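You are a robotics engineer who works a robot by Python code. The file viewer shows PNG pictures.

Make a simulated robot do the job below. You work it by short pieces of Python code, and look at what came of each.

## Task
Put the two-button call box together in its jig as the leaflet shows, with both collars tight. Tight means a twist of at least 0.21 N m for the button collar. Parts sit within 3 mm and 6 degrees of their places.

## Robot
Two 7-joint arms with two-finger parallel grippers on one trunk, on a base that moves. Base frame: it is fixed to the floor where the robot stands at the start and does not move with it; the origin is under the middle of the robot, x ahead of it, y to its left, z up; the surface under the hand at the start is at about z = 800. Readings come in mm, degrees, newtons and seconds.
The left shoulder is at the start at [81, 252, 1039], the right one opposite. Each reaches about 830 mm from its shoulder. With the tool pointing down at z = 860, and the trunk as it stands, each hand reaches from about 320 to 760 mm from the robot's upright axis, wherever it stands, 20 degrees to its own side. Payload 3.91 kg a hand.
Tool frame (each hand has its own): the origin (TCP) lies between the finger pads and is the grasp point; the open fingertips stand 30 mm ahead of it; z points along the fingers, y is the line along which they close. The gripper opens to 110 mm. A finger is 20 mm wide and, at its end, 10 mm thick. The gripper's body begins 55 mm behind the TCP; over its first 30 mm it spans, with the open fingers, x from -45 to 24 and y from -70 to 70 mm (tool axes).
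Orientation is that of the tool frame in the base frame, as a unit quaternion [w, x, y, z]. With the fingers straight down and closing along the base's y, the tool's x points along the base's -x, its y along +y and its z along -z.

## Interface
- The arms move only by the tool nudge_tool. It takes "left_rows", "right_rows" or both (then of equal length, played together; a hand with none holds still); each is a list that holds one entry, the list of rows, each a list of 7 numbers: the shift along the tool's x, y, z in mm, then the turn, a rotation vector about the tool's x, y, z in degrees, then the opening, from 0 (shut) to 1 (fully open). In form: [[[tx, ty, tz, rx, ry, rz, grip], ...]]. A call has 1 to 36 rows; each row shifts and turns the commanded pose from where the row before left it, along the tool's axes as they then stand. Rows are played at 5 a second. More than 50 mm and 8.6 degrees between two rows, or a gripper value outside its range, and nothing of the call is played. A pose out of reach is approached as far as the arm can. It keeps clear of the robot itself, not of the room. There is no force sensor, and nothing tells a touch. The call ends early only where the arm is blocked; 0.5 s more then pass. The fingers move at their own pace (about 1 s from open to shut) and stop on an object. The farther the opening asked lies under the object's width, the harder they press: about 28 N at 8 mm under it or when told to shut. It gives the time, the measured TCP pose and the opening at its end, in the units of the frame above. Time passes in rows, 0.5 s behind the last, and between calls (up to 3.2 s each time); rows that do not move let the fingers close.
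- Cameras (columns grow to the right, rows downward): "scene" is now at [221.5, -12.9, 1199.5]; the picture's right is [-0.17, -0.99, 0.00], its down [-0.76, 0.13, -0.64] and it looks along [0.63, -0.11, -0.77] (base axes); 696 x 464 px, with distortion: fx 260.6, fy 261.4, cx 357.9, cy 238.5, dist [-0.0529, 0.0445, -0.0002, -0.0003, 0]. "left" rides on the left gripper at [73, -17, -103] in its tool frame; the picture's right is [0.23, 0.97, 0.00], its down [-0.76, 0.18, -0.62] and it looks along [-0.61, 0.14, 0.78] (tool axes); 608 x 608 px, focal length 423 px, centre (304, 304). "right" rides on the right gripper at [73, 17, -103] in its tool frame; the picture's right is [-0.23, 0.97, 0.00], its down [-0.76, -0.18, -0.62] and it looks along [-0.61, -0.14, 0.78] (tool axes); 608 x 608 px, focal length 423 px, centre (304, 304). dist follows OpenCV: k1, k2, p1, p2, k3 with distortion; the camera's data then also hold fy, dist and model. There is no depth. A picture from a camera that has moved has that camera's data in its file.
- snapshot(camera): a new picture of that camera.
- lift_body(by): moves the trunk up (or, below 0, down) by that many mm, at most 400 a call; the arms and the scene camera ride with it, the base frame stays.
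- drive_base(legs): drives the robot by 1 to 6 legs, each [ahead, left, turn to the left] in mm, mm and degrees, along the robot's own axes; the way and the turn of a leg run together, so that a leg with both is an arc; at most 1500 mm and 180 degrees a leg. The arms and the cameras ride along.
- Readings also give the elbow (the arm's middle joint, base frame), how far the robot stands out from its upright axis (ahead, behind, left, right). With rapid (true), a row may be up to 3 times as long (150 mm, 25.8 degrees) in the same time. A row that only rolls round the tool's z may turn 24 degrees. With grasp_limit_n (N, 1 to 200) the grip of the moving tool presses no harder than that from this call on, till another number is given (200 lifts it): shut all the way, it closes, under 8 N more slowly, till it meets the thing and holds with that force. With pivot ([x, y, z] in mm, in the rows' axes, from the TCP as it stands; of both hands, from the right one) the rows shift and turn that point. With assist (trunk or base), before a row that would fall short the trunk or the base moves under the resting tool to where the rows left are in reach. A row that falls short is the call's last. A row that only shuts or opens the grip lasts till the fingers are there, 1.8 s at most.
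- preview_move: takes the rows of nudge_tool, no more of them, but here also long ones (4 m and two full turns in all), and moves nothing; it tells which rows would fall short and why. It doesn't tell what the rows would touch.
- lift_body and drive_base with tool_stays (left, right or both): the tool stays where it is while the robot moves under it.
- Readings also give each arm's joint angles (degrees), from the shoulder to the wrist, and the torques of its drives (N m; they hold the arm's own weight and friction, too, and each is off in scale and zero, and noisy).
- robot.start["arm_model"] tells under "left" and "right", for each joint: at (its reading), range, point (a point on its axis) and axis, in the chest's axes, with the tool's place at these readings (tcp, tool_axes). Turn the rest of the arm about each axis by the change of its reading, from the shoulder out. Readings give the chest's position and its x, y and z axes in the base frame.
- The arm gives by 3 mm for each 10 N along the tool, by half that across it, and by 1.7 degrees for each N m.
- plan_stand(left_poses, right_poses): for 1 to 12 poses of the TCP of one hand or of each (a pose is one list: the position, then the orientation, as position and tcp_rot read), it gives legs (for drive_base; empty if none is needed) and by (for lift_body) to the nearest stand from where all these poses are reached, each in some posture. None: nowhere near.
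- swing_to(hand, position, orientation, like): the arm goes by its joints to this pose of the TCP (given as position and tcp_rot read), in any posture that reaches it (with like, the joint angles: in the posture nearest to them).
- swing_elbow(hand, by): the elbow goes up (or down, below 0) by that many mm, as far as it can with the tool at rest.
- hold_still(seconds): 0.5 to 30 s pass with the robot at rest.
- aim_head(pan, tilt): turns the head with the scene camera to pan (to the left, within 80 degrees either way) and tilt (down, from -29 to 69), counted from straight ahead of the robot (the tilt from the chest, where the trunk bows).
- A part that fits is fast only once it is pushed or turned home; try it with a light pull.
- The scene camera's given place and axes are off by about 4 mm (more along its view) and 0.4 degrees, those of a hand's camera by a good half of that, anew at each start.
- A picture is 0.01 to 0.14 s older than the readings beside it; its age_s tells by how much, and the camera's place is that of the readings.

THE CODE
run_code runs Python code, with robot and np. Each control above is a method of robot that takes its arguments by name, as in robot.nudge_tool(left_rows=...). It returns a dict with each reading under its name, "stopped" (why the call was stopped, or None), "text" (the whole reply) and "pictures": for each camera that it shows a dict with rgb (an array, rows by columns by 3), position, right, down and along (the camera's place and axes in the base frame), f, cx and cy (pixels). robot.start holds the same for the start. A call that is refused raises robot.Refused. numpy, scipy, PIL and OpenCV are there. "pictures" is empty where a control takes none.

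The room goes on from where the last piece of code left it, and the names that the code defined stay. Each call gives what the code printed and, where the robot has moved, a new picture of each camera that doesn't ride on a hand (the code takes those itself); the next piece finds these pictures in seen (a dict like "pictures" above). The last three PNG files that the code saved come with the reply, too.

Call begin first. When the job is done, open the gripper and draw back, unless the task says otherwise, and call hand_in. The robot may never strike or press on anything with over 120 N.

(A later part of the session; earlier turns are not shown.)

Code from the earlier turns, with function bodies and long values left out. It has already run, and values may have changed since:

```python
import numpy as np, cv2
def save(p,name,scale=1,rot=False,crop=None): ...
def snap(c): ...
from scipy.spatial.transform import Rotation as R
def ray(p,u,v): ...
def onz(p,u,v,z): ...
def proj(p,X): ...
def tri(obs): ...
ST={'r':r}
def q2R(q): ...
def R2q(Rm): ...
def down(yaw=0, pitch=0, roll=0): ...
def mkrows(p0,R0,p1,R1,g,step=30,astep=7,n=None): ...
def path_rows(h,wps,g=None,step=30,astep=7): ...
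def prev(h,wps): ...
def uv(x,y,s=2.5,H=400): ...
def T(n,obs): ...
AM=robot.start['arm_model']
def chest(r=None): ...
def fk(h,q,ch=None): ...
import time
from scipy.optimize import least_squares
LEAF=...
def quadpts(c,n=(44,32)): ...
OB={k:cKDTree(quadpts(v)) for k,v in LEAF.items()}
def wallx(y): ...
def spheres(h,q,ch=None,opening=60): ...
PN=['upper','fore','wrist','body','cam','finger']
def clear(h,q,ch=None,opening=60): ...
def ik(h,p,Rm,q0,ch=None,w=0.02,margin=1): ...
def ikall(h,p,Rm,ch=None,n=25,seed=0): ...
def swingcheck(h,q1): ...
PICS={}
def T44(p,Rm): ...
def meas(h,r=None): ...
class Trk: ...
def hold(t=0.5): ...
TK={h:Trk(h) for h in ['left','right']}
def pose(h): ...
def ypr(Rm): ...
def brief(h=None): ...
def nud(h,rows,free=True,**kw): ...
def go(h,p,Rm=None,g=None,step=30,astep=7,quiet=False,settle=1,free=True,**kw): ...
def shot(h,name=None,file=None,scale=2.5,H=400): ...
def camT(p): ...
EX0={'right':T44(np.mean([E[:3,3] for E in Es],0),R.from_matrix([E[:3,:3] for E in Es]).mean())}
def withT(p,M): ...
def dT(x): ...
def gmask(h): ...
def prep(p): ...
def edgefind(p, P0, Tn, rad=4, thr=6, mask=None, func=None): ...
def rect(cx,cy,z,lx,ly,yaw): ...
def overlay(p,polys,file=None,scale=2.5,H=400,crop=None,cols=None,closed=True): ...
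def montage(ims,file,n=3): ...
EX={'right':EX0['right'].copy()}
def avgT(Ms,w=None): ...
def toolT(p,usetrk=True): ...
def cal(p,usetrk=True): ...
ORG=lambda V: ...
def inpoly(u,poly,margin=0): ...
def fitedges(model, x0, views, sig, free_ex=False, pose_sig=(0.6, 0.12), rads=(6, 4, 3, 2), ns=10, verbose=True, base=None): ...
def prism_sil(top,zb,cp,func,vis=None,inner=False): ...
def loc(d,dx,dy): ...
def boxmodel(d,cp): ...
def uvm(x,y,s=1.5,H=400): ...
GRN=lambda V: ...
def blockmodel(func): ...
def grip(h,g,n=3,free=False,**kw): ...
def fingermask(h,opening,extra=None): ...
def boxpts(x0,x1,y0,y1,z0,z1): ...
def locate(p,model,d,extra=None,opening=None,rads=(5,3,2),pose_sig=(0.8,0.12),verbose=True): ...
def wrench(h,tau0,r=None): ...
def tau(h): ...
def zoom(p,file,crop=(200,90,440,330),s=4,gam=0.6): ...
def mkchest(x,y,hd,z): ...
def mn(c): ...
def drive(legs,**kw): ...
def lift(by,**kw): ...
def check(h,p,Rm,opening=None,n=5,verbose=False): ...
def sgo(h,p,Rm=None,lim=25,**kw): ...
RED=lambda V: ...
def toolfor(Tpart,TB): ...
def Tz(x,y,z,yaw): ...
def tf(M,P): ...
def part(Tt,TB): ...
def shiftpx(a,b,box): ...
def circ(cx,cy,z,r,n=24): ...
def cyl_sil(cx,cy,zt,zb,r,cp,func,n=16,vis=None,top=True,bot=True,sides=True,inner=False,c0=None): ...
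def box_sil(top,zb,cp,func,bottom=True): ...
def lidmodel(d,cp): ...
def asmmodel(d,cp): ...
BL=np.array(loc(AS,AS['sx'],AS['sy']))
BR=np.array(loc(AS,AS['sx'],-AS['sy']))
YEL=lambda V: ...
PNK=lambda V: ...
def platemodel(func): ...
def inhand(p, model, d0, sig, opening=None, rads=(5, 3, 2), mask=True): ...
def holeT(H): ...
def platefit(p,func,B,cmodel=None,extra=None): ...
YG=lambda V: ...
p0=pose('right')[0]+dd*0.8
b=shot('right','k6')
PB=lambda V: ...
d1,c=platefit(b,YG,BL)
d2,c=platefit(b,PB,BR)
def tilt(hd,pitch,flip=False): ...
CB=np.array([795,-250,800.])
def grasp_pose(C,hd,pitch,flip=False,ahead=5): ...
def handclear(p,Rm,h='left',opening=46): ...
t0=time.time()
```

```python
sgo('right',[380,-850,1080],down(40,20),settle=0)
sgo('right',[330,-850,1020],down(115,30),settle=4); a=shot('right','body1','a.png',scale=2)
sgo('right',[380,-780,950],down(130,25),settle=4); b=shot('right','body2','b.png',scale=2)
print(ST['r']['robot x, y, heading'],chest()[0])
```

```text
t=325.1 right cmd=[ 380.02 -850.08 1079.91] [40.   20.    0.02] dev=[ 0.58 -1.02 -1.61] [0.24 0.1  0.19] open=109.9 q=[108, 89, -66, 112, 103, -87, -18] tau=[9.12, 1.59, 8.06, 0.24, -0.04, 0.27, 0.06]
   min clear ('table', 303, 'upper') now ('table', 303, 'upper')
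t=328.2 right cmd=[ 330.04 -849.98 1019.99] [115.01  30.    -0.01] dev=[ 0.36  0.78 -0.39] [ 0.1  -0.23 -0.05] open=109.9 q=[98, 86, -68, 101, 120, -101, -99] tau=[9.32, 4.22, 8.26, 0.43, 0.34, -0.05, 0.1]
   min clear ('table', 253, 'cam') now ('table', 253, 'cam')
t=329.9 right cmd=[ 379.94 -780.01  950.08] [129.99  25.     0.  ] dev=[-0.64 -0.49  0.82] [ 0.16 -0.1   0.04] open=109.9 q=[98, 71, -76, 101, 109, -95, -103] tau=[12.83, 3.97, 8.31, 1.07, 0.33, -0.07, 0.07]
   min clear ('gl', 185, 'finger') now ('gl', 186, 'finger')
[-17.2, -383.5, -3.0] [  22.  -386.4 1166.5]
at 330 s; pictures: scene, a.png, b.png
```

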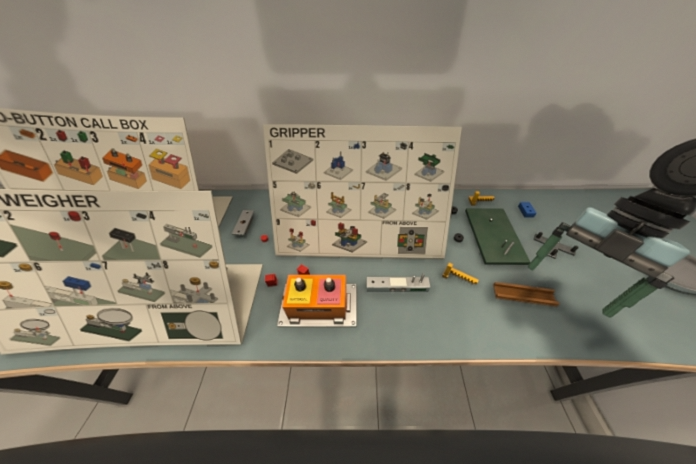

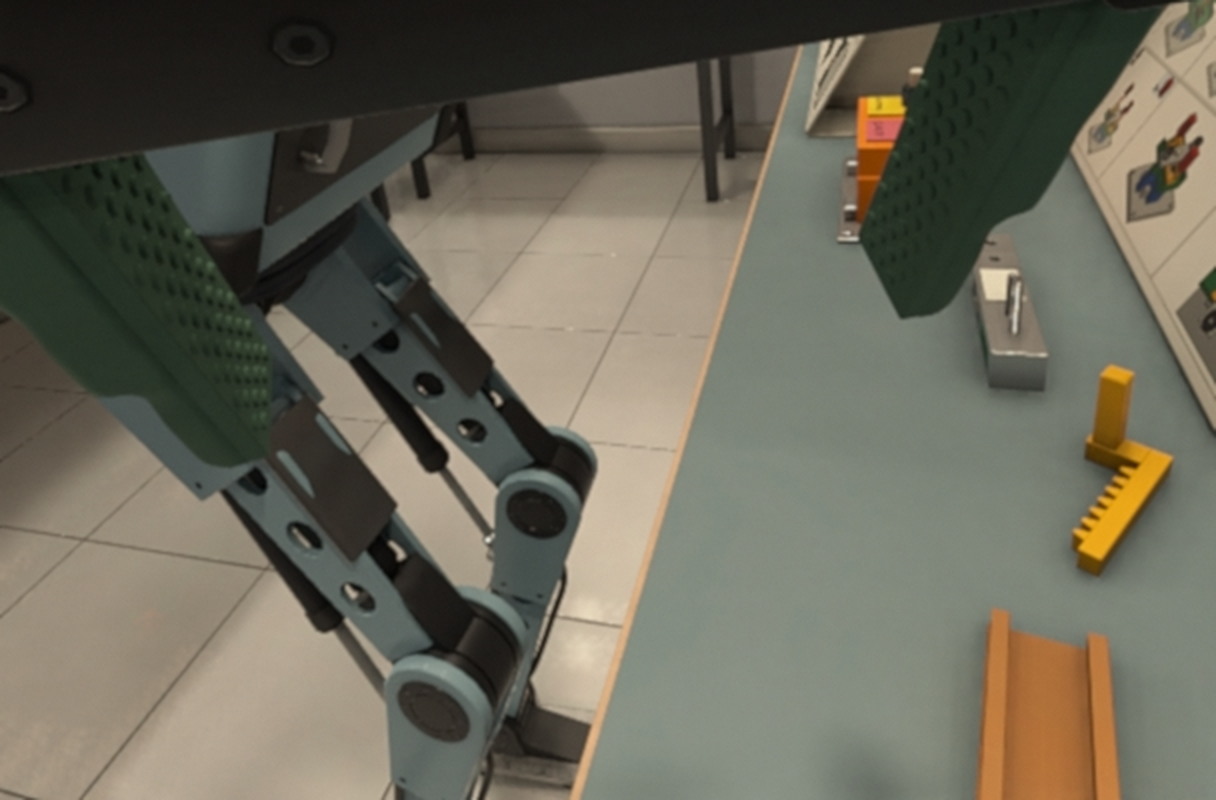

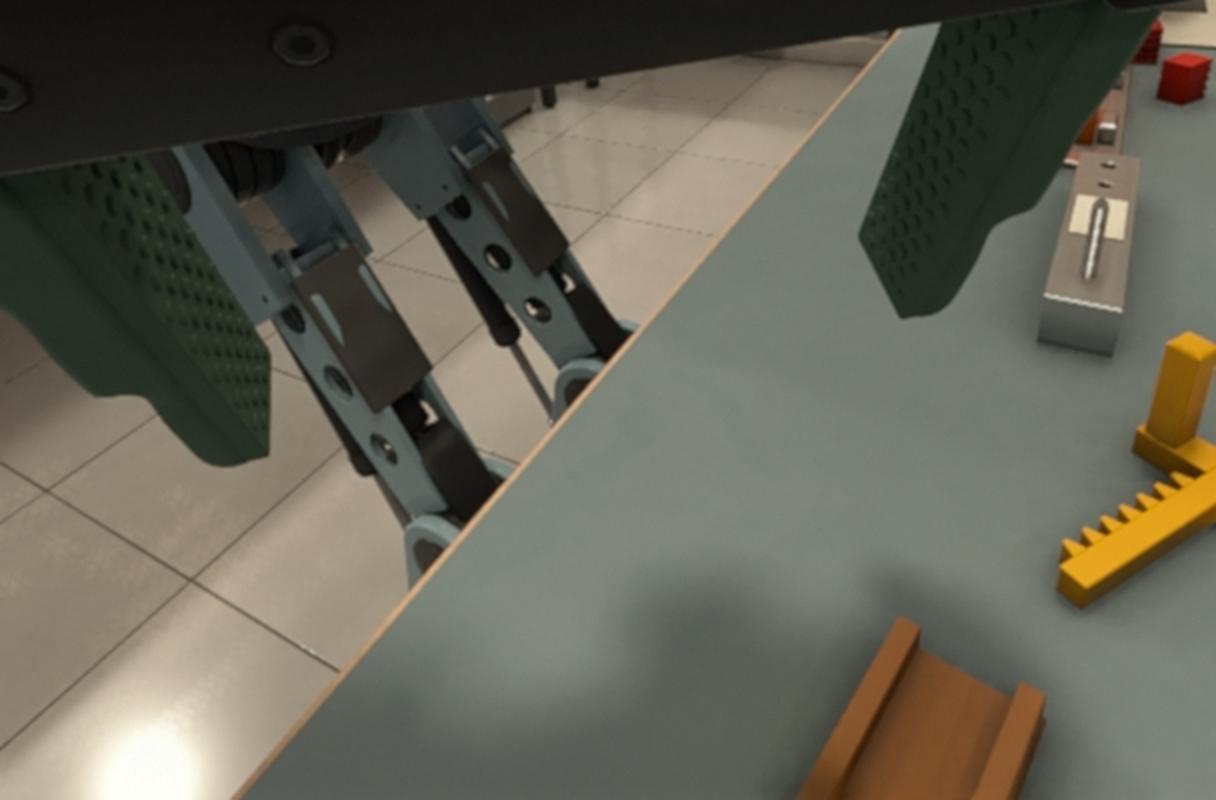

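```python
a=cal(PICS['body1']);b=cal(PICS['body2'])
def ony(p,u,v,y):
    o,d=ray(p,u,v);return o+d*(y-o[1])/d[1]
T('thigh hole',[(a,*uvm(357,597,2)),(b,*uvm(383,449,2))]);T('thigh pad',[(a,*uvm(352,560,2)),(b,*uvm(377,412,2))]);T('far pad',[(a,*uvm(475,397,2)),(b,*uvm(536,275,2))])
print('knee',ony(a,*uvm(436,703,2),-570),'knee front',ony(a,*uvm(597,460,2),-200),'chest low',ony(a,*uvm(437,140,2),-290),ony(a,*uvm(262,228,2),-480),'hip',ony(a,*uvm(365,200,2),-300))
from scipy.optimize import minimize
LQ={k:np.array(v,float) for k,v in LEAF.items()}
def quaddist(P,c):
    o=c[0];e1=c[1]-c[0];e2=c[3]-c[0];L1=np.linalg.norm(e1);e1=e1/L1;e2=e2-e1*(e2@e1);L2=np.linalg.norm(e2);e2=e2/L2
    w=P-o;s=np.clip(w@e1,0,L1);t=np.clip(w@e2,0,L2);return np.linalg.norm(w-s[:,None]*e1-t[:,None]*e2,axis=1)
def allclear(h,q,ch,opening=38,wallgap=8):
    S=spheres(h,q,ch,opening);m=S[:,4]<5
    out=[quaddist(S[:,:3],c)-S[:,3] for c in LQ.values()]
    out.append((wallx(S[:,1])+wallgap-S[:,0]-S[:,3])[m]);out.append((S[:,2]-S[:,3]-815)[m])
    return np.concatenate(out)
def optgrasp(h,C,fl,x0,q0,xmax=170,hdr=(-75,-20)):
    rg=np.array(AM[h]['range'])
    def f(x):
        q=x[:7];bx,by,z,hd,pt=x[7:];ch=mkchest(bx+0.046*(by+400),by,-2.6,z)
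        p,Rm=grasp_pose(C,hd,pt,fl);t,Rt,_,_=fk(h,q,ch)
        c=allclear(h,q,ch)
        return np.r_[(t-p)*3,R.from_matrix(Rm.as_matrix().T@Rt).as_rotvec()*900,np.maximum(0,45-c)**2/20,0.02*(bx-0)]
    lo=np.r_[rg[:,0]+8,-20,-700,1060,hdr[0],20];hi=np.r_[rg[:,1]-8,xmax,300,1250,hdr[1],60]
    s=least_squares(f,np.clip(np.r_[q0,x0],lo+.1,hi-.1),bounds=(lo,hi),max_nfev=60)
    x=s.x;ch=mkchest(x[7]+0.046*(x[8]+400),x[8],-2.6,x[9])
    return s.cost,x,np.linalg.norm(s.fun[:6])/3,clear(h,x[:7],ch,38),fk(h,x[:7],ch)[2][3]
t0=time.time();RES=[]
for h in ('left','right'):
  for fl in (True,False):
    for by in ((-450,-250) if h=='left' else (-50,200)):
        x0=[160,by,1200,-47,45];ch=mkchest(160+0.046*(by+400),by,-2.6,1200)
        sols=ikall(h,*grasp_pose(CB,-47,45,fl),ch,n=5,seed=1)
        for m,q in sols[:3]:
            o=optgrasp(h,CB,fl,x0,q);RES.append((o[0],h,fl)+o[1:])
RES.sort(key=lambda a:a[0]);print(time.time()-t0)
for o in RES[:14]: print(round(o[0]),o[1],o[2],o[3].round(),round(o[4],1),o[5],o[6].round())
```

```text
thigh hole [ -20.56 -509.7   523.8 ] [0.81 0.77]
thigh pad [ -13.83 -510.89  566.7 ] [0.63 0.6 ]
far pad [  19.77 -316.27  586.75] [0.3 0.3]
knee [  73.05 -570.    498.09] knee front [  96.61 -200.    419.14] chest low [  20.17 -290.    849.28] [ -33.31 -480.    850.22] hip [ -60.91 -300.    795.28]
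17.73957061767578
644 right True [  95.  -15.  139.   66.  101.   -3.  -29.  167.  204. 1250.  -49.   45.] 6.5 {'cw': (41, 'fore'), 'cb': (36, 'fore'), 'gl': (32, 'wrist'), 'wall': (4, 'finger'), 'table': (52, 'body')} [ 528.    4. 1191.]
882 left True [  99.   20. -139.   73.  -63.   -6.  -11.  170. -323. 1239.  -48.   47.] 8.8 {'cw': (40, 'fore'), 'cb': (35, 'fore'), 'gl': (33, 'wrist'), 'wall': (6, 'finger'), 'table': (51, 'body')} [ 530.   10. 1192.]
890 left True [  97.   21. -139.   70.   88.    6. -164.  170. -340. 1246.  -49.   47.] 8.8 {'cw': (37, 'fore'), 'cb': (38, 'fore'), 'gl': (33, 'wrist'), 'wall': (6, 'finger'), 'table': (51, 'body')} [ 524.   -0. 1193.]
2048 left False [  99.   18. -139.   70. -156.    0.  -96.  166. -313. 1244.  -48.   42.] 12.7 {'cw': (44, 'fore'), 'cb': (41, 'fore'), 'gl': (28, 'wrist'), 'wall': (10, 'finger'), 'table': (41, 'cam')} [ 528.    5. 1198.]
2048 left False [  99.   18. -139.   70. -156.    0.  -96.  166. -313. 1244.  -48.   42.] 12.7 {'cw': (44, 'fore'), 'cb': (41, 'fore'), 'gl': (28, 'wrist'), 'wall': (10, 'finger'), 'table': (41, 'cam')} [ 528.    5. 1198.]
2799 right False [  97.   34. -139.   66. -130.   46.  -62.  170.  254. 1250.  -50.   43.] 16.3 {'cw': (28, 'fore'), 'cb': (47, 'wrist'), 'gl': (26, 'fore'), 'wall': (11, 'body'), 'table': (43, 'cam')} [ 483. -183. 1201.]
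2799 right False [  97.   34. -139.   66. -130.   46.  -62.  170.  254. 1250.  -50.   43.] 16.3 {'cw': (28, 'fore'), 'cb': (47, 'wrist'), 'gl': (26, 'fore'), 'wall': (11, 'body'), 'table': (43, 'cam')} [ 483. -183. 1201.]
2802 right False [  97.   34. -139.   66.   50.  -46.  118.  170.  254. 1250.  -50.   43.] 16.3 {'cw': (28, 'fore'), 'cb': (47, 'wrist'), 'gl': (26, 'fore'), 'wall': (11, 'body'), 'table': (43, 'cam')} [ 483. -183. 1201.]
2802 right False [  97.   34. -139.   66.   50.  -46.  118.  170.  254. 1250.  -50.   43.] 16.3 {'cw': (28, 'fore'), 'cb': (47, 'wrist'), 'gl': (26, 'fore'), 'wall': (11, 'body'), 'table': (43, 'cam')} [ 483. -183. 1201.]
3014 right False [  97.   30. -139.   66.   51.  -49.  120.  159.  215. 1250.  -50.   43.] 17.8 {'cw': (28, 'fore'), 'cb': (46, 'wrist'), 'gl': (24, 'fore'), 'wall': (12, 'finger'), 'table': (43, 'cam')} [ 484. -199. 1200.]
5674 left True [  71.   20.   84.   25.   -5.  -75.   76.  152. -692. 1240.  -40.   53.] 21.2 {'cw': (24, 'fore'), 'cb': (49, 'wrist'), 'gl': (10, 'fore'), 'wall': (14, 'finger'), 'table': (50, 'body')} [ 439. -313. 1076.]
26551 left True [  79.  -15.  -46.   10.   58.  -62.  123.  134. -174. 1250.  -75.   23.] 52.6 {'cw': (5, 'fore'), 'cb': (56, 'fore'), 'gl': (20, 'body'), 'wall': (2, 'body'), 'table': (111, 'body')} [ 469.  -44. 1143.]
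173706 left True [  88.    4.  -43.   64. -133.   63.  -11.   66. -200. 1084.  -50.   43.] 5.9 {'cw': (-47, 'upper'), 'cb': (22, 'fore'), 'gl': (27, 'wrist'), 'wall': (5, 'finger'), 'table': (51, 'upper')} [453.  39. 908.]
175190 left True [  85.    5.  -68.   65.   43.  -47. -164.  114. -140. 1145.  -44.   46.] 5.3 {'cw': (-48, 'upper'), 'cb': (16, 'fore'), 'gl': (21, 'wrist'), 'wall': (4, 'finger'), 'table': (51, 'body')} [491.  98. 973.]
at 330 s; pictures: none, as the robot has not moved
```

```python
sgo('right',[360,-830,1080],down(50,25),settle=0)
sgo('right',[330,-740,1300],down(-2.6,60),settle=1)
# left camera mount
a=shot('left');TK['left'].reset()
E=np.linalg.inv(T44(a['mp'],a['mR']))@camT(a);print(E[:3,3],R.from_matrix(E[:3,:3]).as_rotvec(degrees=True))
Mir=np.diag([1,-1,1,1.]);Mc=np.diag([-1,1,1,1.])
Em=Mir@EX0['right']@Mc;print(Em[:3,3],R.from_matrix(Em[:3,:3]).as_rotvec(degrees=True))
EX0['left']=Em.copy();EX0['left'][:3,3]=[73.3,-17.2,-102.9]
tips=np.array([[-8.9,56,30],[9.4,56,30],[-8.9,-56,30],[9.4,-56,30]]);px=np.array([uvm(*q,2.5) for q in [(427,292),(377,393),(1155,432),(1154,557)]])
s=least_squares(lambda x:np.r_[(proj(withT(a,EX0['left']@dT(x)),tips)-px).ravel()/0.7,x[:3]/2.5,x[3:]/0.2],np.zeros(6));print(s.x,s.fun[:8])
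EX['left']=EX0['left']@dT(s.x);print(EX['left'][:3,3])
def optgrasp(h,C,fl,x0,q0,xmax=195,hdr=(-75,-20),zr=(1060,1250)):
    rg=np.array(AM[h]['range'])
    def f(x):
        q=x[:7];bx,by,z,hd,pt=x[7:];ch=mkchest(bx+0.046*(by+400),by,-2.6,z)
        p,Rm=grasp_pose(C,hd,pt,fl);t,Rt,_,_=fk(h,q,ch)
        c=allclear(h,q,ch)
        return np.r_[(t-p)*20,R.from_matrix(Rm.as_matrix().T@Rt).as_rotvec()*6000,np.maximum(0,45-c)**2/20,0.02*(bx-0),max(0,15-abs(q[5]))*1.0]
    lo=np.r_[rg[:,0]+12,-20,-700,zr[0],hdr[0],20];hi=np.r_[rg[:,1]-12,xmax,300,zr[1],hdr[1],60]
    s=least_squares(f,np.clip(np.r_[q0,x0],lo+.1,hi-.1),bounds=(lo,hi),max_nfev=150)
    x=s.x;ch=mkchest(x[7]+0.046*(x[8]+400),x[8],-2.6,x[9])
    return s.cost,x,np.linalg.norm(s.fun[:6])/20,clear(h,x[:7],ch,38),fk(h,x[:7],ch)[2][3]
for xm in (170,200,230):
  for fl,q0 in ((True,[99,20,-135,73,-63,-16,-11]),(True,[99,20,-135,73,-120,16,46]),(True,[99,20,-135,73,88,16,-150]),(False,[99,18,-135,70,-120,16,-130]),(False,[99,18,-135,70,-60,-16,160]),(False,[99,18,-135,70,60,-16,48])):
    o=optgrasp('left',CB,fl,[165,-320,1235,-48,46],q0,xm)
    print(xm,fl,round(o[0]),o[1].round(),round(o[2],1),{k:v[0] for k,v in o[3].items()},o[4].round())
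```

```text
t=332.9 right cmd=[ 359.98 -829.98 1080.05] [50.   25.   -0.01] dev=[-0.98  1.08  0.45] [-0.12 -0.18  0.14] open=109.9 q=[104, 93, -62, 116, 110, -82, -28] tau=[7.54, 2.35, 8.33, -0.61, 0.05, 0.3, 0.08]
   min clear ('gl', 203, 'finger') now ('table', 301, 'upper')
t=335.5 right cmd=[ 329.89 -740.08 1299.97] [-2.61 60.02  0.01] dev=[-0.49 -0.82 -0.37] [-0.17 -0.3   0.13] open=109.9 q=[126, 79, -41, 138, 86, -97, 55] tau=[6.11, -1.65, 4.51, -3.98, -0.66, 0.63, 0.02]
   min clear ('table', 301, 'upper') now ('table', 306, 'upper')
[  74.38  -16.91 -102.97] [-32.47 -25.73  73.73]
[  74.02  -17.77 -102.58] [-32.52 -25.81  73.74]
[ 0.22  1.24 -3.31  0.02 -0.    0.21] [-0.21 -0.42  0.55  1.12  0.24 -1.62 -0.53  0.89]
[  74.42  -17.23 -106.26]
170 True 1696 [ 102.   19. -135.   75.    6.   -6.  -79.  170. -297. 1224.  -47.   46.] 0.5 {'cw': 40, 'cb': 31, 'gl': 27, 'wall': 2, 'table': 46} [ 541.   25. 1177.]
170 True 1731 [ 100.    8. -135.   67. -152.    7.   85.  163. -226. 1227.  -47.   45.] 0.4 {'cw': 37, 'cb': 29, 'gl': 26, 'wall': 2, 'table': 47} [ 542.   35. 1170.]
170 True 1795 [  95.   21. -135.   69.   83.    2. -160.  170. -336. 1244.  -48.   45.] 0.5 {'cw': 34, 'cb': 37, 'gl': 29, 'wall': 2, 'table': 47} [ 524.    1. 1181.]
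170 False 3490 [ 111.   26. -133.   83. -132.    9. -122.  170. -329. 1195.  -46.   42.] 0.6 {'cw': 42, 'cb': 34, 'gl': 21, 'wall': 2, 'table': 34} [ 544.   30. 1174.]
170 False 3574 [  96.   22. -135.   69.  -56.    2.  160.  170. -355. 1246.  -46.   42.] 0.6 {'cw': 37, 'cb': 46, 'gl': 21, 'wall': 2, 'table': 35} [ 521.  -11. 1187.]
170 False 3489 [ 113.   27. -133.   85.   49.   -9.   56.  170. -338. 1188.  -46.   42.] 0.6 {'cw': 41, 'cb': 34, 'gl': 21, 'wall': 2, 'table': 34} [ 543.   30. 1174.]
200 True 1678 [  94.   24. -135.   76.  -26.   -6.  -53.  197. -338. 1250.  -47.   46.] 0.5 {'cw': 47, 'cb': 34, 'gl': 28, 'wall': 2, 'table': 46} [ 544.   13. 1188.]
200 True 1731 [ 100.    8. -135.   67. -152.    7.   85.  163. -226. 1227.  -47.   45.] 0.4 {'cw': 37, 'cb': 29, 'gl': 26, 'wall': 2, 'table': 47} [ 542.   35. 1170.]
200 True 1689 [  94.   32. -135.   76.   76.    4. -160.  200. -411. 1250.  -47.   46.] 0.5 {'cw': 38, 'cb': 40, 'gl': 29, 'wall': 2, 'table': 46} [ 525.  -13. 1191.]
200 False 3490 [ 101.   31. -129.   84. -137.   10. -126.  198. -360. 1222.  -46.   42.] 0.6 {'cw': 42, 'cb': 34, 'gl': 21, 'wall': 2, 'table': 34} [ 544.   29. 1175.]
200 False 3564 [ 101.   35. -135.   80.  -64.    2.  160.  194. -426. 1231.  -46.   42.] 0.6 {'cw': 39, 'cb': 46, 'gl': 21, 'wall': 2, 'table': 34} [ 523.  -14. 1190.]
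200 False 3488 [  99.   31. -128.   83.   44.  -10.   53.  200. -361. 1226.  -46.   42.] 0.6 {'cw': 41, 'cb': 34, 'gl': 21, 'wall': 2, 'table': 34} [ 543.   29. 1174.]
230 True 1678 [  94.   27. -135.   77.  -37.   -5.  -43.  200. -358. 1250.  -47.   46.] 0.5 {'cw': 46, 'cb': 35, 'gl': 28, 'wall': 2, 'table': 46} [ 541.    8. 1189.]
230 True 1731 [ 100.    8. -135.   67. -152.    7.   85.  163. -226. 1227.  -47.   45.] 0.4 {'cw': 37, 'cb': 29, 'gl': 26, 'wall': 2, 'table': 47} [ 542.   35. 1170.]
230 True 1682 [  95.   35. -135.   78.   74.    5. -160.  207. -425. 1250.  -47.   46.] 0.5 {'cw': 38, 'cb': 41, 'gl': 29, 'wall': 2, 'table': 46} [ 526.  -15. 1192.]
230 False 3490 [ 101.   31. -129.   84. -137.   10. -126.  198. -360. 1224.  -46.   42.] 0.6 {'cw': 42, 'cb': 34, 'gl': 21, 'wall': 2, 'table': 34} [ 544.   29. 1175.]
230 False 3558 [  93.   43. -129.   83.  -72.    3.  160.  230. -463. 1250.  -46.   42.] 0.6 {'cw': 39, 'cb': 46, 'gl': 21, 'wall': 2, 'table': 34} [ 522.  -15. 1191.]
230 False 3488 [  94.   33. -126.   83.   42.  -10.   51.  213. -369. 1241.  -46.   42.] 0.6 {'cw': 41, 'cb': 34, 'gl': 21, 'wall': 2, 'table': 34} [ 543.   29. 1174.]
at 335 s; pictures: scene
```

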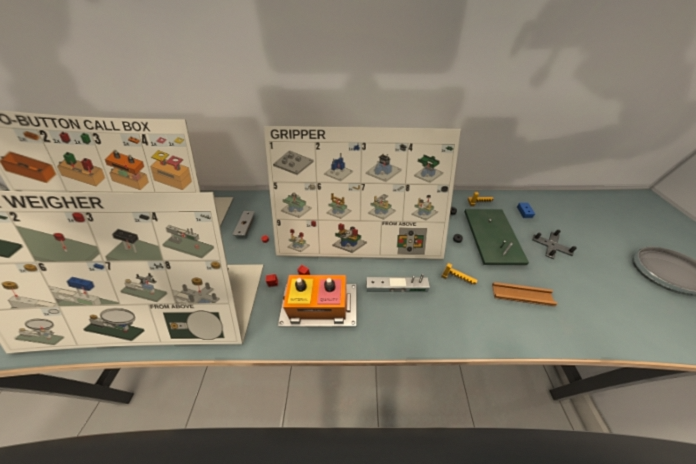

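```python
chB=mkchest(194,-315,-2.6,1235)
pB,RB_=grasp_pose(CB,-47,46,True)
def ikclear(h,p,Rm,q0,ch,tgt=60,w=0.15,opening=38,marg=8):
    rg=np.array(AM[h]['range']);q0=np.clip(q0,rg[:,0]+marg+.1,rg[:,1]-marg-.1)
    def f(q):
        t,Rt,_,_=fk(h,q,ch);c=allclear(h,q,ch,opening)
        return np.r_[(t-p)*20,R.from_matrix(Rm.as_matrix().T@Rt).as_rotvec()*6000,np.maximum(0,tgt-c[np.tile(np.r_[np.ones(16),np.zeros(len(c))][:len(c)*0+48],1).astype(bool).nonzero()[0]])*0,np.maximum(0,tgt-armclear(h,q,ch))*0.5,w*(q-q0)]
    s=least_squares(f,q0,bounds=(rg[:,0]+marg,rg[:,1]-marg),max_nfev=100);return s.x,np.linalg.norm(s.fun[:6])/20
def armclear(h,q,ch):
    S=spheres(h,q,ch);S=S[S[:,4]<2];return np.concatenate([quaddist(S[:,:3],c)-S[:,3] for c in LQ.values()])
WP=[(0,0,0),(-8,10,18),(-18,30,40),(-28,60,75),(-35,90,120),(-40,100,180),(-45,105,260),(-50,105,340)]
q=np.array([99,22,-135,76,-20,-6,-55.]);QB=[]
for w in WP:
    q,e=ikclear('left',pB+w,RB_,q,chB);QB.append(q)
    print(w,q.round(),round(e,1),clear('left',q,chB,38),fk('left',q,chB)[2][3].round())
print('min-norm descent from top')
q=QB[-1]
for w in WP[::-1]:
    q,e=ik('left',pB+w,RB_,q,chB,w=0.3)
    print(w,q.round(),round(e,1),{k:v[0] for k,v in clear('left',q,chB,38).items()},fk('left',q,chB)[2][3].round())
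```

```text
(0, 0, 0) [ 101.   20. -139.   78.  -24.   -8.  -48.] 0.0 {'cw': (53, 'fore'), 'cb': (31, 'fore'), 'gl': (28, 'wrist'), 'wall': (2, 'finger'), 'table': (46, 'body')} [ 554.   16. 1191.]
(-8, 10, 18) [ 104.   23. -139.   83.  -16.   -9.  -57.] 0.0 {'cw': (58, 'fore'), 'cb': (34, 'fore'), 'gl': (31, 'body'), 'wall': (10, 'finger'), 'table': (64, 'body')} [ 550.   33. 1207.]
(-18, 30, 40) [ 107.   28. -139.   89.   -9.  -10.  -66.] 0.0 {'cw': (59, 'fore'), 'cb': (32, 'wrist'), 'gl': (17, 'body'), 'wall': (21, 'finger'), 'table': (86, 'body')} [ 542.   59. 1226.]
(-28, 60, 75) [ 112.   35. -139.   96.    6.   -9.  -83.] 0.0 {'cw': (62, 'fore'), 'cb': (25, 'wrist'), 'gl': (23, 'body'), 'wall': (33, 'finger'), 'table': (121, 'body')} [ 524.   96. 1250.]
(-35, 90, 120) [ 119.   42. -139.  102.   40.   -8. -119.] 0.0 {'cw': (72, 'fore'), 'cb': (-4, 'body'), 'gl': (44, 'body'), 'wall': (41, 'finger'), 'table': (166, 'body')} [ 498.  132. 1277.]
(-40, 100, 180) [ 128.   46. -139.  107.   74.  -11. -151.] 0.0 {'cw': (100, 'fore'), 'cb': (-3, 'body'), 'gl': (60, 'finger'), 'wall': (46, 'finger'), 'table': (226, 'body')} [ 474.  152. 1309.]
(-45, 105, 260) [ 136.   51. -133.  111.   90.  -22. -164.] 5.4 {'cw': (138, 'body'), 'cb': (40, 'body'), 'gl': (46, 'finger'), 'wall': (53, 'finger'), 'table': (304, 'body')} [ 444.  172. 1332.]
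(-50, 105, 340) [ 126.   58. -106.  113.   90.  -44. -164.] 15.1 {'cw': (175, 'fore'), 'cb': (118, 'body'), 'gl': (90, 'finger'), 'wall': (62, 'finger'), 'table': (373, 'upper')} [ 433.  193. 1300.]
min-norm descent from top
(-50, 105, 340) [ 125.   58. -104.  110.   95.  -44. -171.] 0.8 {'cw': 173, 'cb': 117, 'gl': 95, 'wall': 57, 'table': 373} [ 433.  194. 1296.]
(-45, 105, 260) [ 117.   58. -108.  110.   87.  -36. -169.] 0.6 {'cw': 125, 'cb': 39, 'gl': 49, 'wall': 52, 'table': 306} [ 441.  193. 1268.]
(-40, 100, 180) [ 108.   55. -111.  107.   76.  -27. -165.] 1.0 {'cw': 74, 'cb': -3, 'gl': 61, 'wall': 46, 'table': 226} [ 457.  183. 1236.]
(-35, 90, 120) [ 100.   51. -111.  102.   67.  -23. -160.] 1.0 {'cw': 39, 'cb': -4, 'gl': 45, 'wall': 41, 'table': 166} [ 471.  167. 1204.]
(-28, 60, 75) [  92.   45. -107.   96.   58.  -21. -154.] 1.2 {'cw': 15, 'cb': 24, 'gl': 24, 'wall': 32, 'table': 121} [ 489.  140. 1169.]
(-18, 30, 40) [  86.   39. -105.   89.   53.  -21. -151.] 0.6 {'cw': -1, 'cb': 31, 'gl': 17, 'wall': 21, 'table': 86} [ 503.  109. 1141.]
(-8, 10, 18) [  84.   34. -105.   83.   52.  -19. -151.] 0.2 {'cw': -8, 'cb': 26, 'gl': 31, 'wall': 10, 'table': 64} [ 512.   84. 1125.]
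(0, 0, 0) [  83.   30. -105.   78.   54.  -17. -152.] 0.4 {'cw': -11, 'cb': 22, 'gl': 28, 'wall': 2, 'table': 46} [ 517.   66. 1115.]
at 335 s; pictures: none, as the robot has not moved
```

```python
def pathopt(h,qg,ch,N=9,ztop=1160,tgt=50,init=None,marg=10):
    rg=np.array(AM[h]['range'])
    tg,Rg,_,_=fk(h,qg,ch);tip0=tg+Rg@[0,0,30]
    dz=np.linspace(0,1,N+1)[1:]**1.6*(ztop-tip0[2])
    def f(x):
        Q=np.r_[[qg],x.reshape(N,7)];out=[];pt,pR=tg,Rg
        for i in range(1,N+1):
            t,Rt,_,_=fk(h,Q[i],ch);tip=t+Rt@[0,0,30]
            c=allclear(h,Q[i],ch)
            out+=[np.maximum(0,tgt-c)**2/25,[(tip[2]-tip0[2]-dz[i-1])*2],(Q[i]-Q[i-1])*np.array([1,1,1,1,.6,.6,.6])*0.6,(t-pt)[:2]*0.35,R.from_matrix(pR.T@Rt).as_rotvec(degrees=True)*0.8]
            if i<=2: out.append(R.from_matrix(Rg.T@Rt).as_rotvec(degrees=True)*6/i)
            pt,pR=t,Rt
        return np.concatenate(out)
    lo=np.tile(rg[:,0]+marg,N);hi=np.tile(rg[:,1]-marg,N)
    x0=np.clip(np.tile(qg,N) if init is None else init.ravel(),lo+.1,hi-.1)
    s=least_squares(f,x0,bounds=(lo,hi),max_nfev=40);return np.r_[[qg],s.x.reshape(N,7)]
def showpath(h,Q,ch):
    for q in Q:
        t,Rt,pts,_=fk(h,q,ch);d=Rt[:,2]
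        print(q.round(),'tcp',t.round(),'hd',round(np.degrees(np.arctan2(d[1],d[0]))),'pitch',round(np.degrees(np.arccos(-d[2]))),'y_z',round(Rt[2,1],2),{k:v for k,v in clear(h,q,ch,38).items() if k!='table'},pts[3].round())
t0=time.time()
qg,e=ik('left',pB,RB_,[101,20,-136,78,-24,-8,-48],chB,w=0.3);print(qg,e)
init=np.array([ik('left',pB+[-40*min(1,k/3),70*min(1,k/3),350*(k/9)**1.6],RB_,qg+[3*k,3*k,0,3*k,0,-3*k,0],chB,w=0.3)[0] for k in range(1,10)])
QP=pathopt('left',qg,chB,init=init);showpath('left',QP,chB);print(time.time()-t0)
```

```text
[ 100.55   20.07 -138.82   77.51  -24.05   -8.38  -48.67] 0.09392736740494739
[ 101.   20. -139.   78.  -24.   -8.  -49.] tcp [ 784. -238.  830.] hd -47 pitch 46 y_z 0.0 {'cw': (53, 'fore'), 'cb': (31, 'fore'), 'gl': (28, 'wrist'), 'wall': (2, 'finger')} [ 553.   17. 1191.]
[ 102.   25. -137.   84.  -10.  -10.  -66.] tcp [ 775. -217.  843.] hd -45 pitch 46 y_z -0.02 {'cw': (50, 'fore'), 'cb': (30, 'fore'), 'gl': (33, 'body'), 'wall': (12, 'finger')} [ 546.   45. 1200.]
[ 104.   27. -137.   87.   -2.  -15.  -77.] tcp [ 782. -201.  859.] hd -39 pitch 47 y_z -0.09 {'cw': (53, 'fore'), 'cb': (33, 'wrist'), 'gl': (32, 'body'), 'wall': (5, 'finger')} [ 542.   57. 1210.]
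[ 108.   33. -137.   95.    3.  -22.  -95.] tcp [ 778. -167.  889.] hd -32 pitch 48 y_z -0.29 {'cw': (51, 'fore'), 'cb': (30, 'wrist'), 'gl': (35, 'body'), 'wall': (9, 'finger')} [ 529.   88. 1231.]
[ 113.   43. -137.  105.  -14.   -8. -114.] tcp [ 715. -178.  927.] hd -54 pitch 51 y_z -0.51 {'cw': (39, 'fore'), 'cb': (36, 'body'), 'gl': (34, 'cam'), 'wall': (70, 'finger')} [ 500.  134. 1250.]
[ 117.   44. -137.  108.  -14.  -11. -121.] tcp [ 727. -181.  964.] hd -50 pitch 54 y_z -0.63 {'cw': (52, 'fore'), 'cb': (41, 'body'), 'gl': (46, 'finger'), 'wall': (59, 'finger')} [ 495.  139. 1268.]
[ 122.   45. -137.  109.  -14.  -11. -124.] tcp [ 740. -176. 1009.] hd -48 pitch 58 y_z -0.7 {'cw': (72, 'fore'), 'cb': (41, 'body'), 'gl': (47, 'finger'), 'wall': (47, 'finger')} [ 484.  147. 1288.]
[ 127.   48. -137.  110.  -13.   -8. -124.] tcp [ 753. -167. 1058.] hd -48 pitch 61 y_z -0.74 {'cw': (98, 'fore'), 'cb': (49, 'body'), 'gl': (48, 'finger'), 'wall': (35, 'finger')} [ 469.  159. 1306.]
[ 133.   50. -136.  110.  -12.   -5. -123.] tcp [ 759. -166. 1112.] hd -48 pitch 65 y_z -0.77 {'cw': (127, 'fore'), 'cb': (66, 'body'), 'gl': (48, 'finger'), 'wall': (30, 'finger')} [ 454.  166. 1325.]
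[ 139.   51. -135.  111.  -10.   -2. -122.] tcp [ 761. -167. 1170.] hd -49 pitch 69 y_z -0.79 {'cw': (159, 'fore'), 'cb': (93, 'body'), 'gl': (84, 'finger'), 'wall': (28, 'finger')} [ 439.  172. 1343.]
40.62786793708801
at 335 s; pictures: none, as the robot has not moved
```

```python
lift(70); brief(); print(chest()[0],np.degrees(np.arcsin(chest()[1][0,2])))
qtop=np.array([141,50,-130,110,-10,-8,-122.])
swingcheck('left',qtop)
print(spheres('right',ST['r']['right_joint angles'])[:,2].min())
```

```text
stopped None [-13.7, -383.3, 1241.6] [410.0, 280.0, 627.0, 638.0] []
t=338.0 left cmd=[ 381.1    7.3 1440.3] [-2.49 49.96 -0.36] dev=[0. 0. 0.] [-0.  0.  0.] open=109.9 q=[116, 66, -35, 110, -97, 114, -145] tau=[8.68, -1.7, 5.33, -4.84, -0.61, -0.58, 0.15]
t=338.0 right cmd=[ 328.9 -740.9 1370.5] [-2.32 60.32 -0.11] dev=[0. 0. 0.] [ 0. -0. -0.] open=109.9 q=[99, 70, -27, 135, 78, -102, 52] tau=[9.26, 0.95, 4.58, -3.04, -0.71, 0.52, 0.07]
[ -14.2 -383.3 1241.6] 13.138163394967918
0.00 [ 381.23    8.57 1439.69] cw (340, 'upper')
0.12 [ 410.14  -73.73 1419.05] cw (325, 'finger')
0.25 [ 420.67 -150.03 1395.4 ] cw (288, 'finger')
0.38 [ 422.24 -213.87 1374.72] cw (254, 'finger')
0.50 [ 426.28 -262.13 1358.64] cw (238, 'finger')
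0.62 [ 442.14 -293.11 1343.83] cw (234, 'finger')
0.75 [ 473.63 -304.31 1323.94] cw (209, 'body')
0.88 [ 517.38 -291.5  1293.23] cw (168, 'body')
1.00 [ 563.43 -249.93 1250.41] cw (123, 'body')
1237.048
at 338 s; pictures: scene
```

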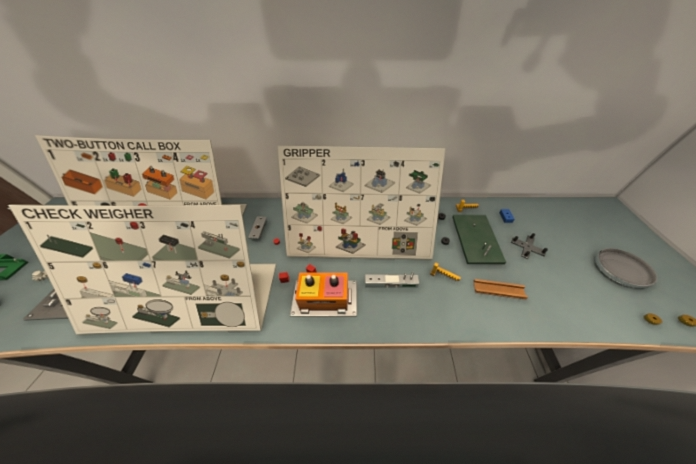

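```python
t_=ST['r']['time_s']
drive([[110,78,0.4]]);print(ST['r']['time_s']-t_);t_=ST['r']['time_s']
drive([[90,0,0]]);print(ST['r']['time_s']-t_); brief()
S6=shot('scene','S6','s.png')
```

```text
stopped None [93.1, -311.2, -2.6] [411.0, 280.0, 628.0, 637.0] []
2.6999999999999886
stopped None [183.0, -312.6, -2.4] [408.0, 280.0, 627.0, 638.0] []
2.6999999999999886
t=343.4 left cmd=[ 577.7   77.8 1439.4] [-2.15 49.95 -0.26] dev=[0. 0. 0.] [0. 0. 0.] open=109.9 q=[116, 66, -35, 110, -97, 114, -145] tau=[8.35, -1.46, 5.35, -4.81, -0.6, -0.63, 0.16]
t=343.4 right cmd=[ 531.5 -668.9 1370.1] [-2.04 60.26 -0.14] dev=[0. 0. 0.] [0. 0. 0.] open=109.9 q=[99, 70, -27, 135, 78, -102, 52] tau=[8.62, 0.98, 4.26, -2.87, -0.68, 0.57, 0.06]
at 343 s; pictures: scene, s.png
```

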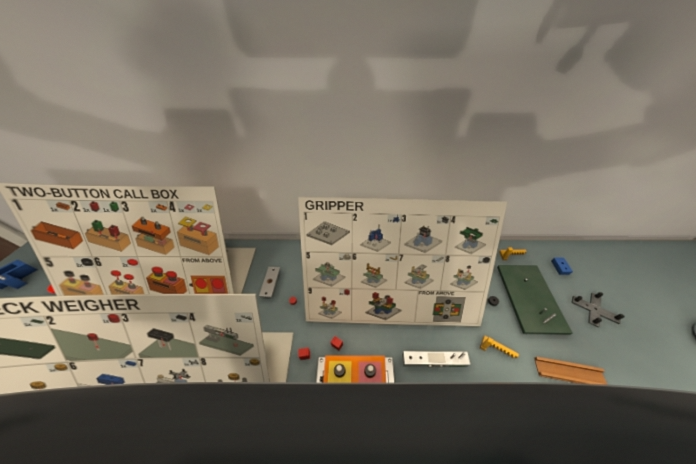

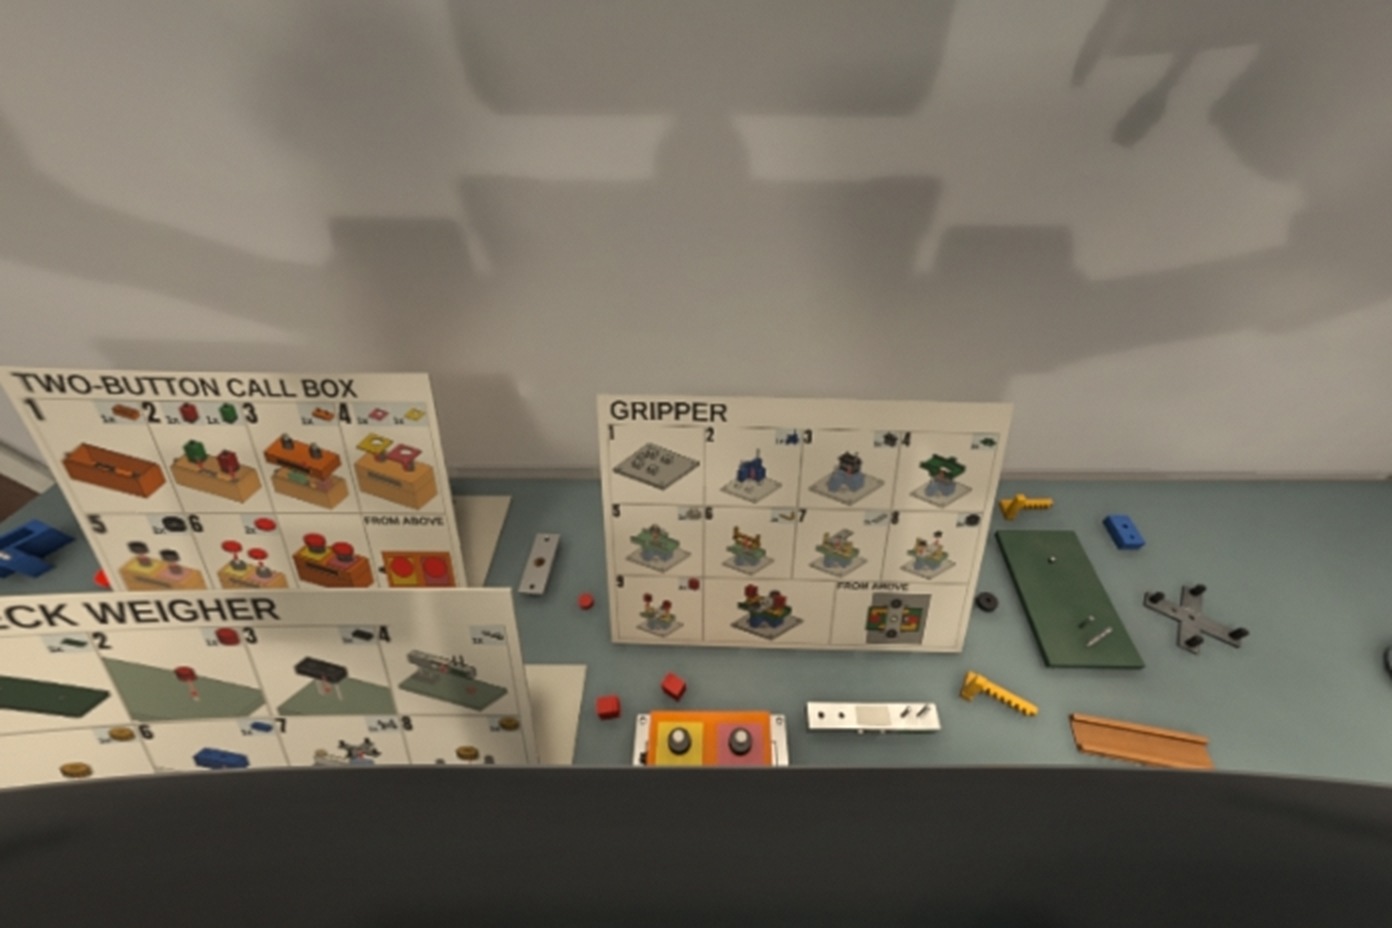

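```python
sgo('left',[600,-60,1300],down(-20,20),settle=4); shot('left','cb0','a.png',scale=2)
sgo('left',[700,-110,1200],down(-50,8),settle=4); shot('left','cb1','b.png',scale=2)
sgo('left',[735,-130,1150],down(-80,5),settle=4); shot('left','cb2','c.png',scale=2)
```

```text
t=345.7 left cmd=[ 600.14  -59.47 1299.76] [-20.04  19.95   0.06] dev=[ 0.26  0.37 -0.06] [-0.01  0.08 -0.09] open=109.9 q=[122, 57, -67, 113, -78, 106, -138] tau=[10.79, -0.97, 9.41, -5.48, -0.38, -0.26, 0.16]
   min clear ('cw', 162, 'upper') now ('wall', 196, 'body')
Traceback (most recent call last):
  File "code73", line 3, in <module>
    sgo('left',[700,-110,1200],down(-50,8),settle=4); shot('left','cb1','b.png',scale=2)
    ~~~^^^^^^^^^^^^^^^^^^^^^^^^^^^^^^^^^^^^^^^^^^^^^
  File "code36", line 13, in sgo
    if w[1]<lim or e>1.5: raise RuntimeError(f'not moved: {w} ik err {e:.1f} {q}')
                          ^^^^^^^^^^^^^^^^^^^^^^^^^^^^^^^^^^^^^^^^^^^^^^^^^^^^^^^^
RuntimeError: not moved: ('wall', 73, 'body') ik err 18.2 [ 103.03   39.86  -62.83   94.3   -89.98  108.89 -171.  ]
at 346 s; pictures: scene, a.png
```

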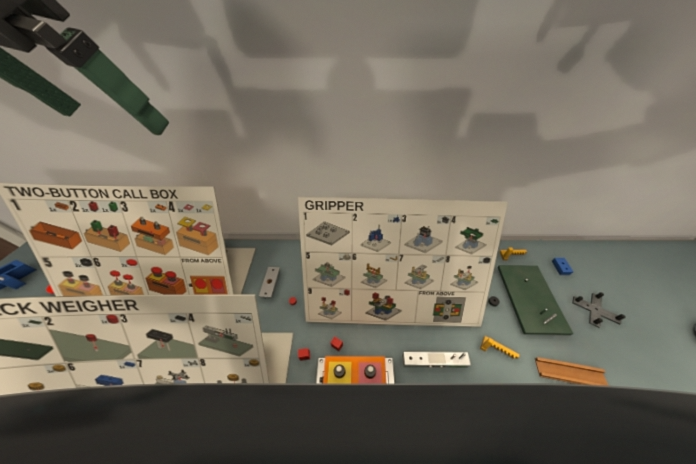

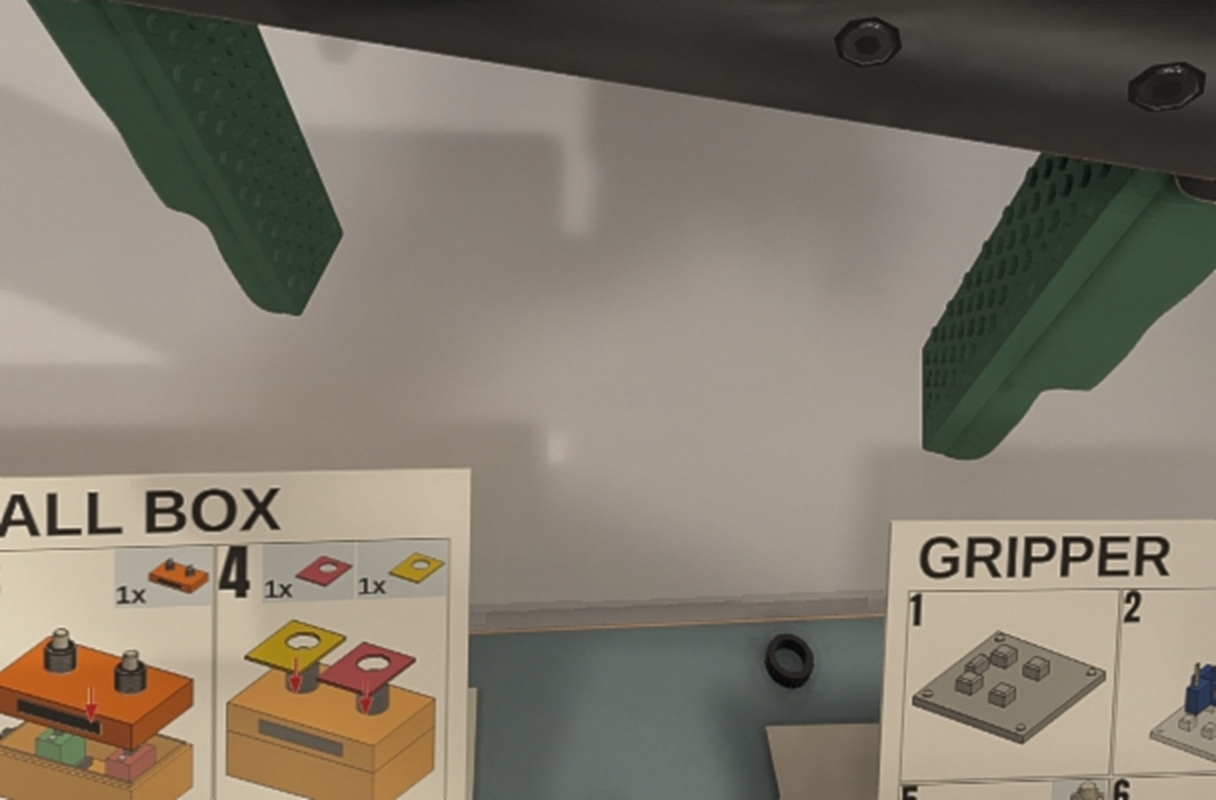

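```python
sgo('left',[690,-130,1190],down(-20,5),settle=4); shot('left','cb1','a.png',scale=2)
sgo('left',[735,-135,1150],down(15,0),settle=4); shot('left','cb2','b.png',scale=2)
sgo('left',[720,-170,1150],down(95,0),settle=4); shot('left','cb3','c.png',scale=2)
```

```text
t=347.8 left cmd=[ 689.96 -130.31 1189.76] [-19.97   4.96  -0.1 ] dev=[ 0.24 -0.19 -0.66] [-0.29  0.11  0.02] open=109.9 q=[111, 39, -77, 93, -85, 103, -142] tau=[15.32, 1.39, 11.45, -2.84, -0.16, -0.05, 0.2]
   min clear ('wall', 84, 'body') now ('wall', 84, 'body')
t=349.9 left cmd=[ 734.87 -134.99 1150.5 ] [14.98  0.03 -0.02] dev=[-0.57  0.29  1.2 ] [ 0.03 -0.08 -0.03] open=109.9 q=[108, 32, -81, 78, -88, 103, -116] tau=[16.58, 1.64, 11.13, -2.37, -0.04, 0.03, 0.1]
   min clear ('wall', 33, 'body') now ('wall', 33, 'body')
Traceback (most recent call last):
  File "code74", line 4, in <module>
    sgo('left',[720,-170,1150],down(95,0),settle=4); shot('left','cb3','c.png',scale=2)
    ~~~^^^^^^^^^^^^^^^^^^^^^^^^^^^^^^^^^^^^^^^^^^^^
  File "code36", line 13, in sgo
    if w[1]<lim or e>1.5: raise RuntimeError(f'not moved: {w} ik err {e:.1f} {q}')
                          ^^^^^^^^^^^^^^^^^^^^^^^^^^^^^^^^^^^^^^^^^^^^^^^^^^^^^^^^
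RuntimeError: not moved: ('wall', 23, 'body') ik err 0.0 [109.09  29.36 -81.67  81.18 -86.37 101.99 -29.92]
at 350 s; pictures: scene, a.png, b.png
```

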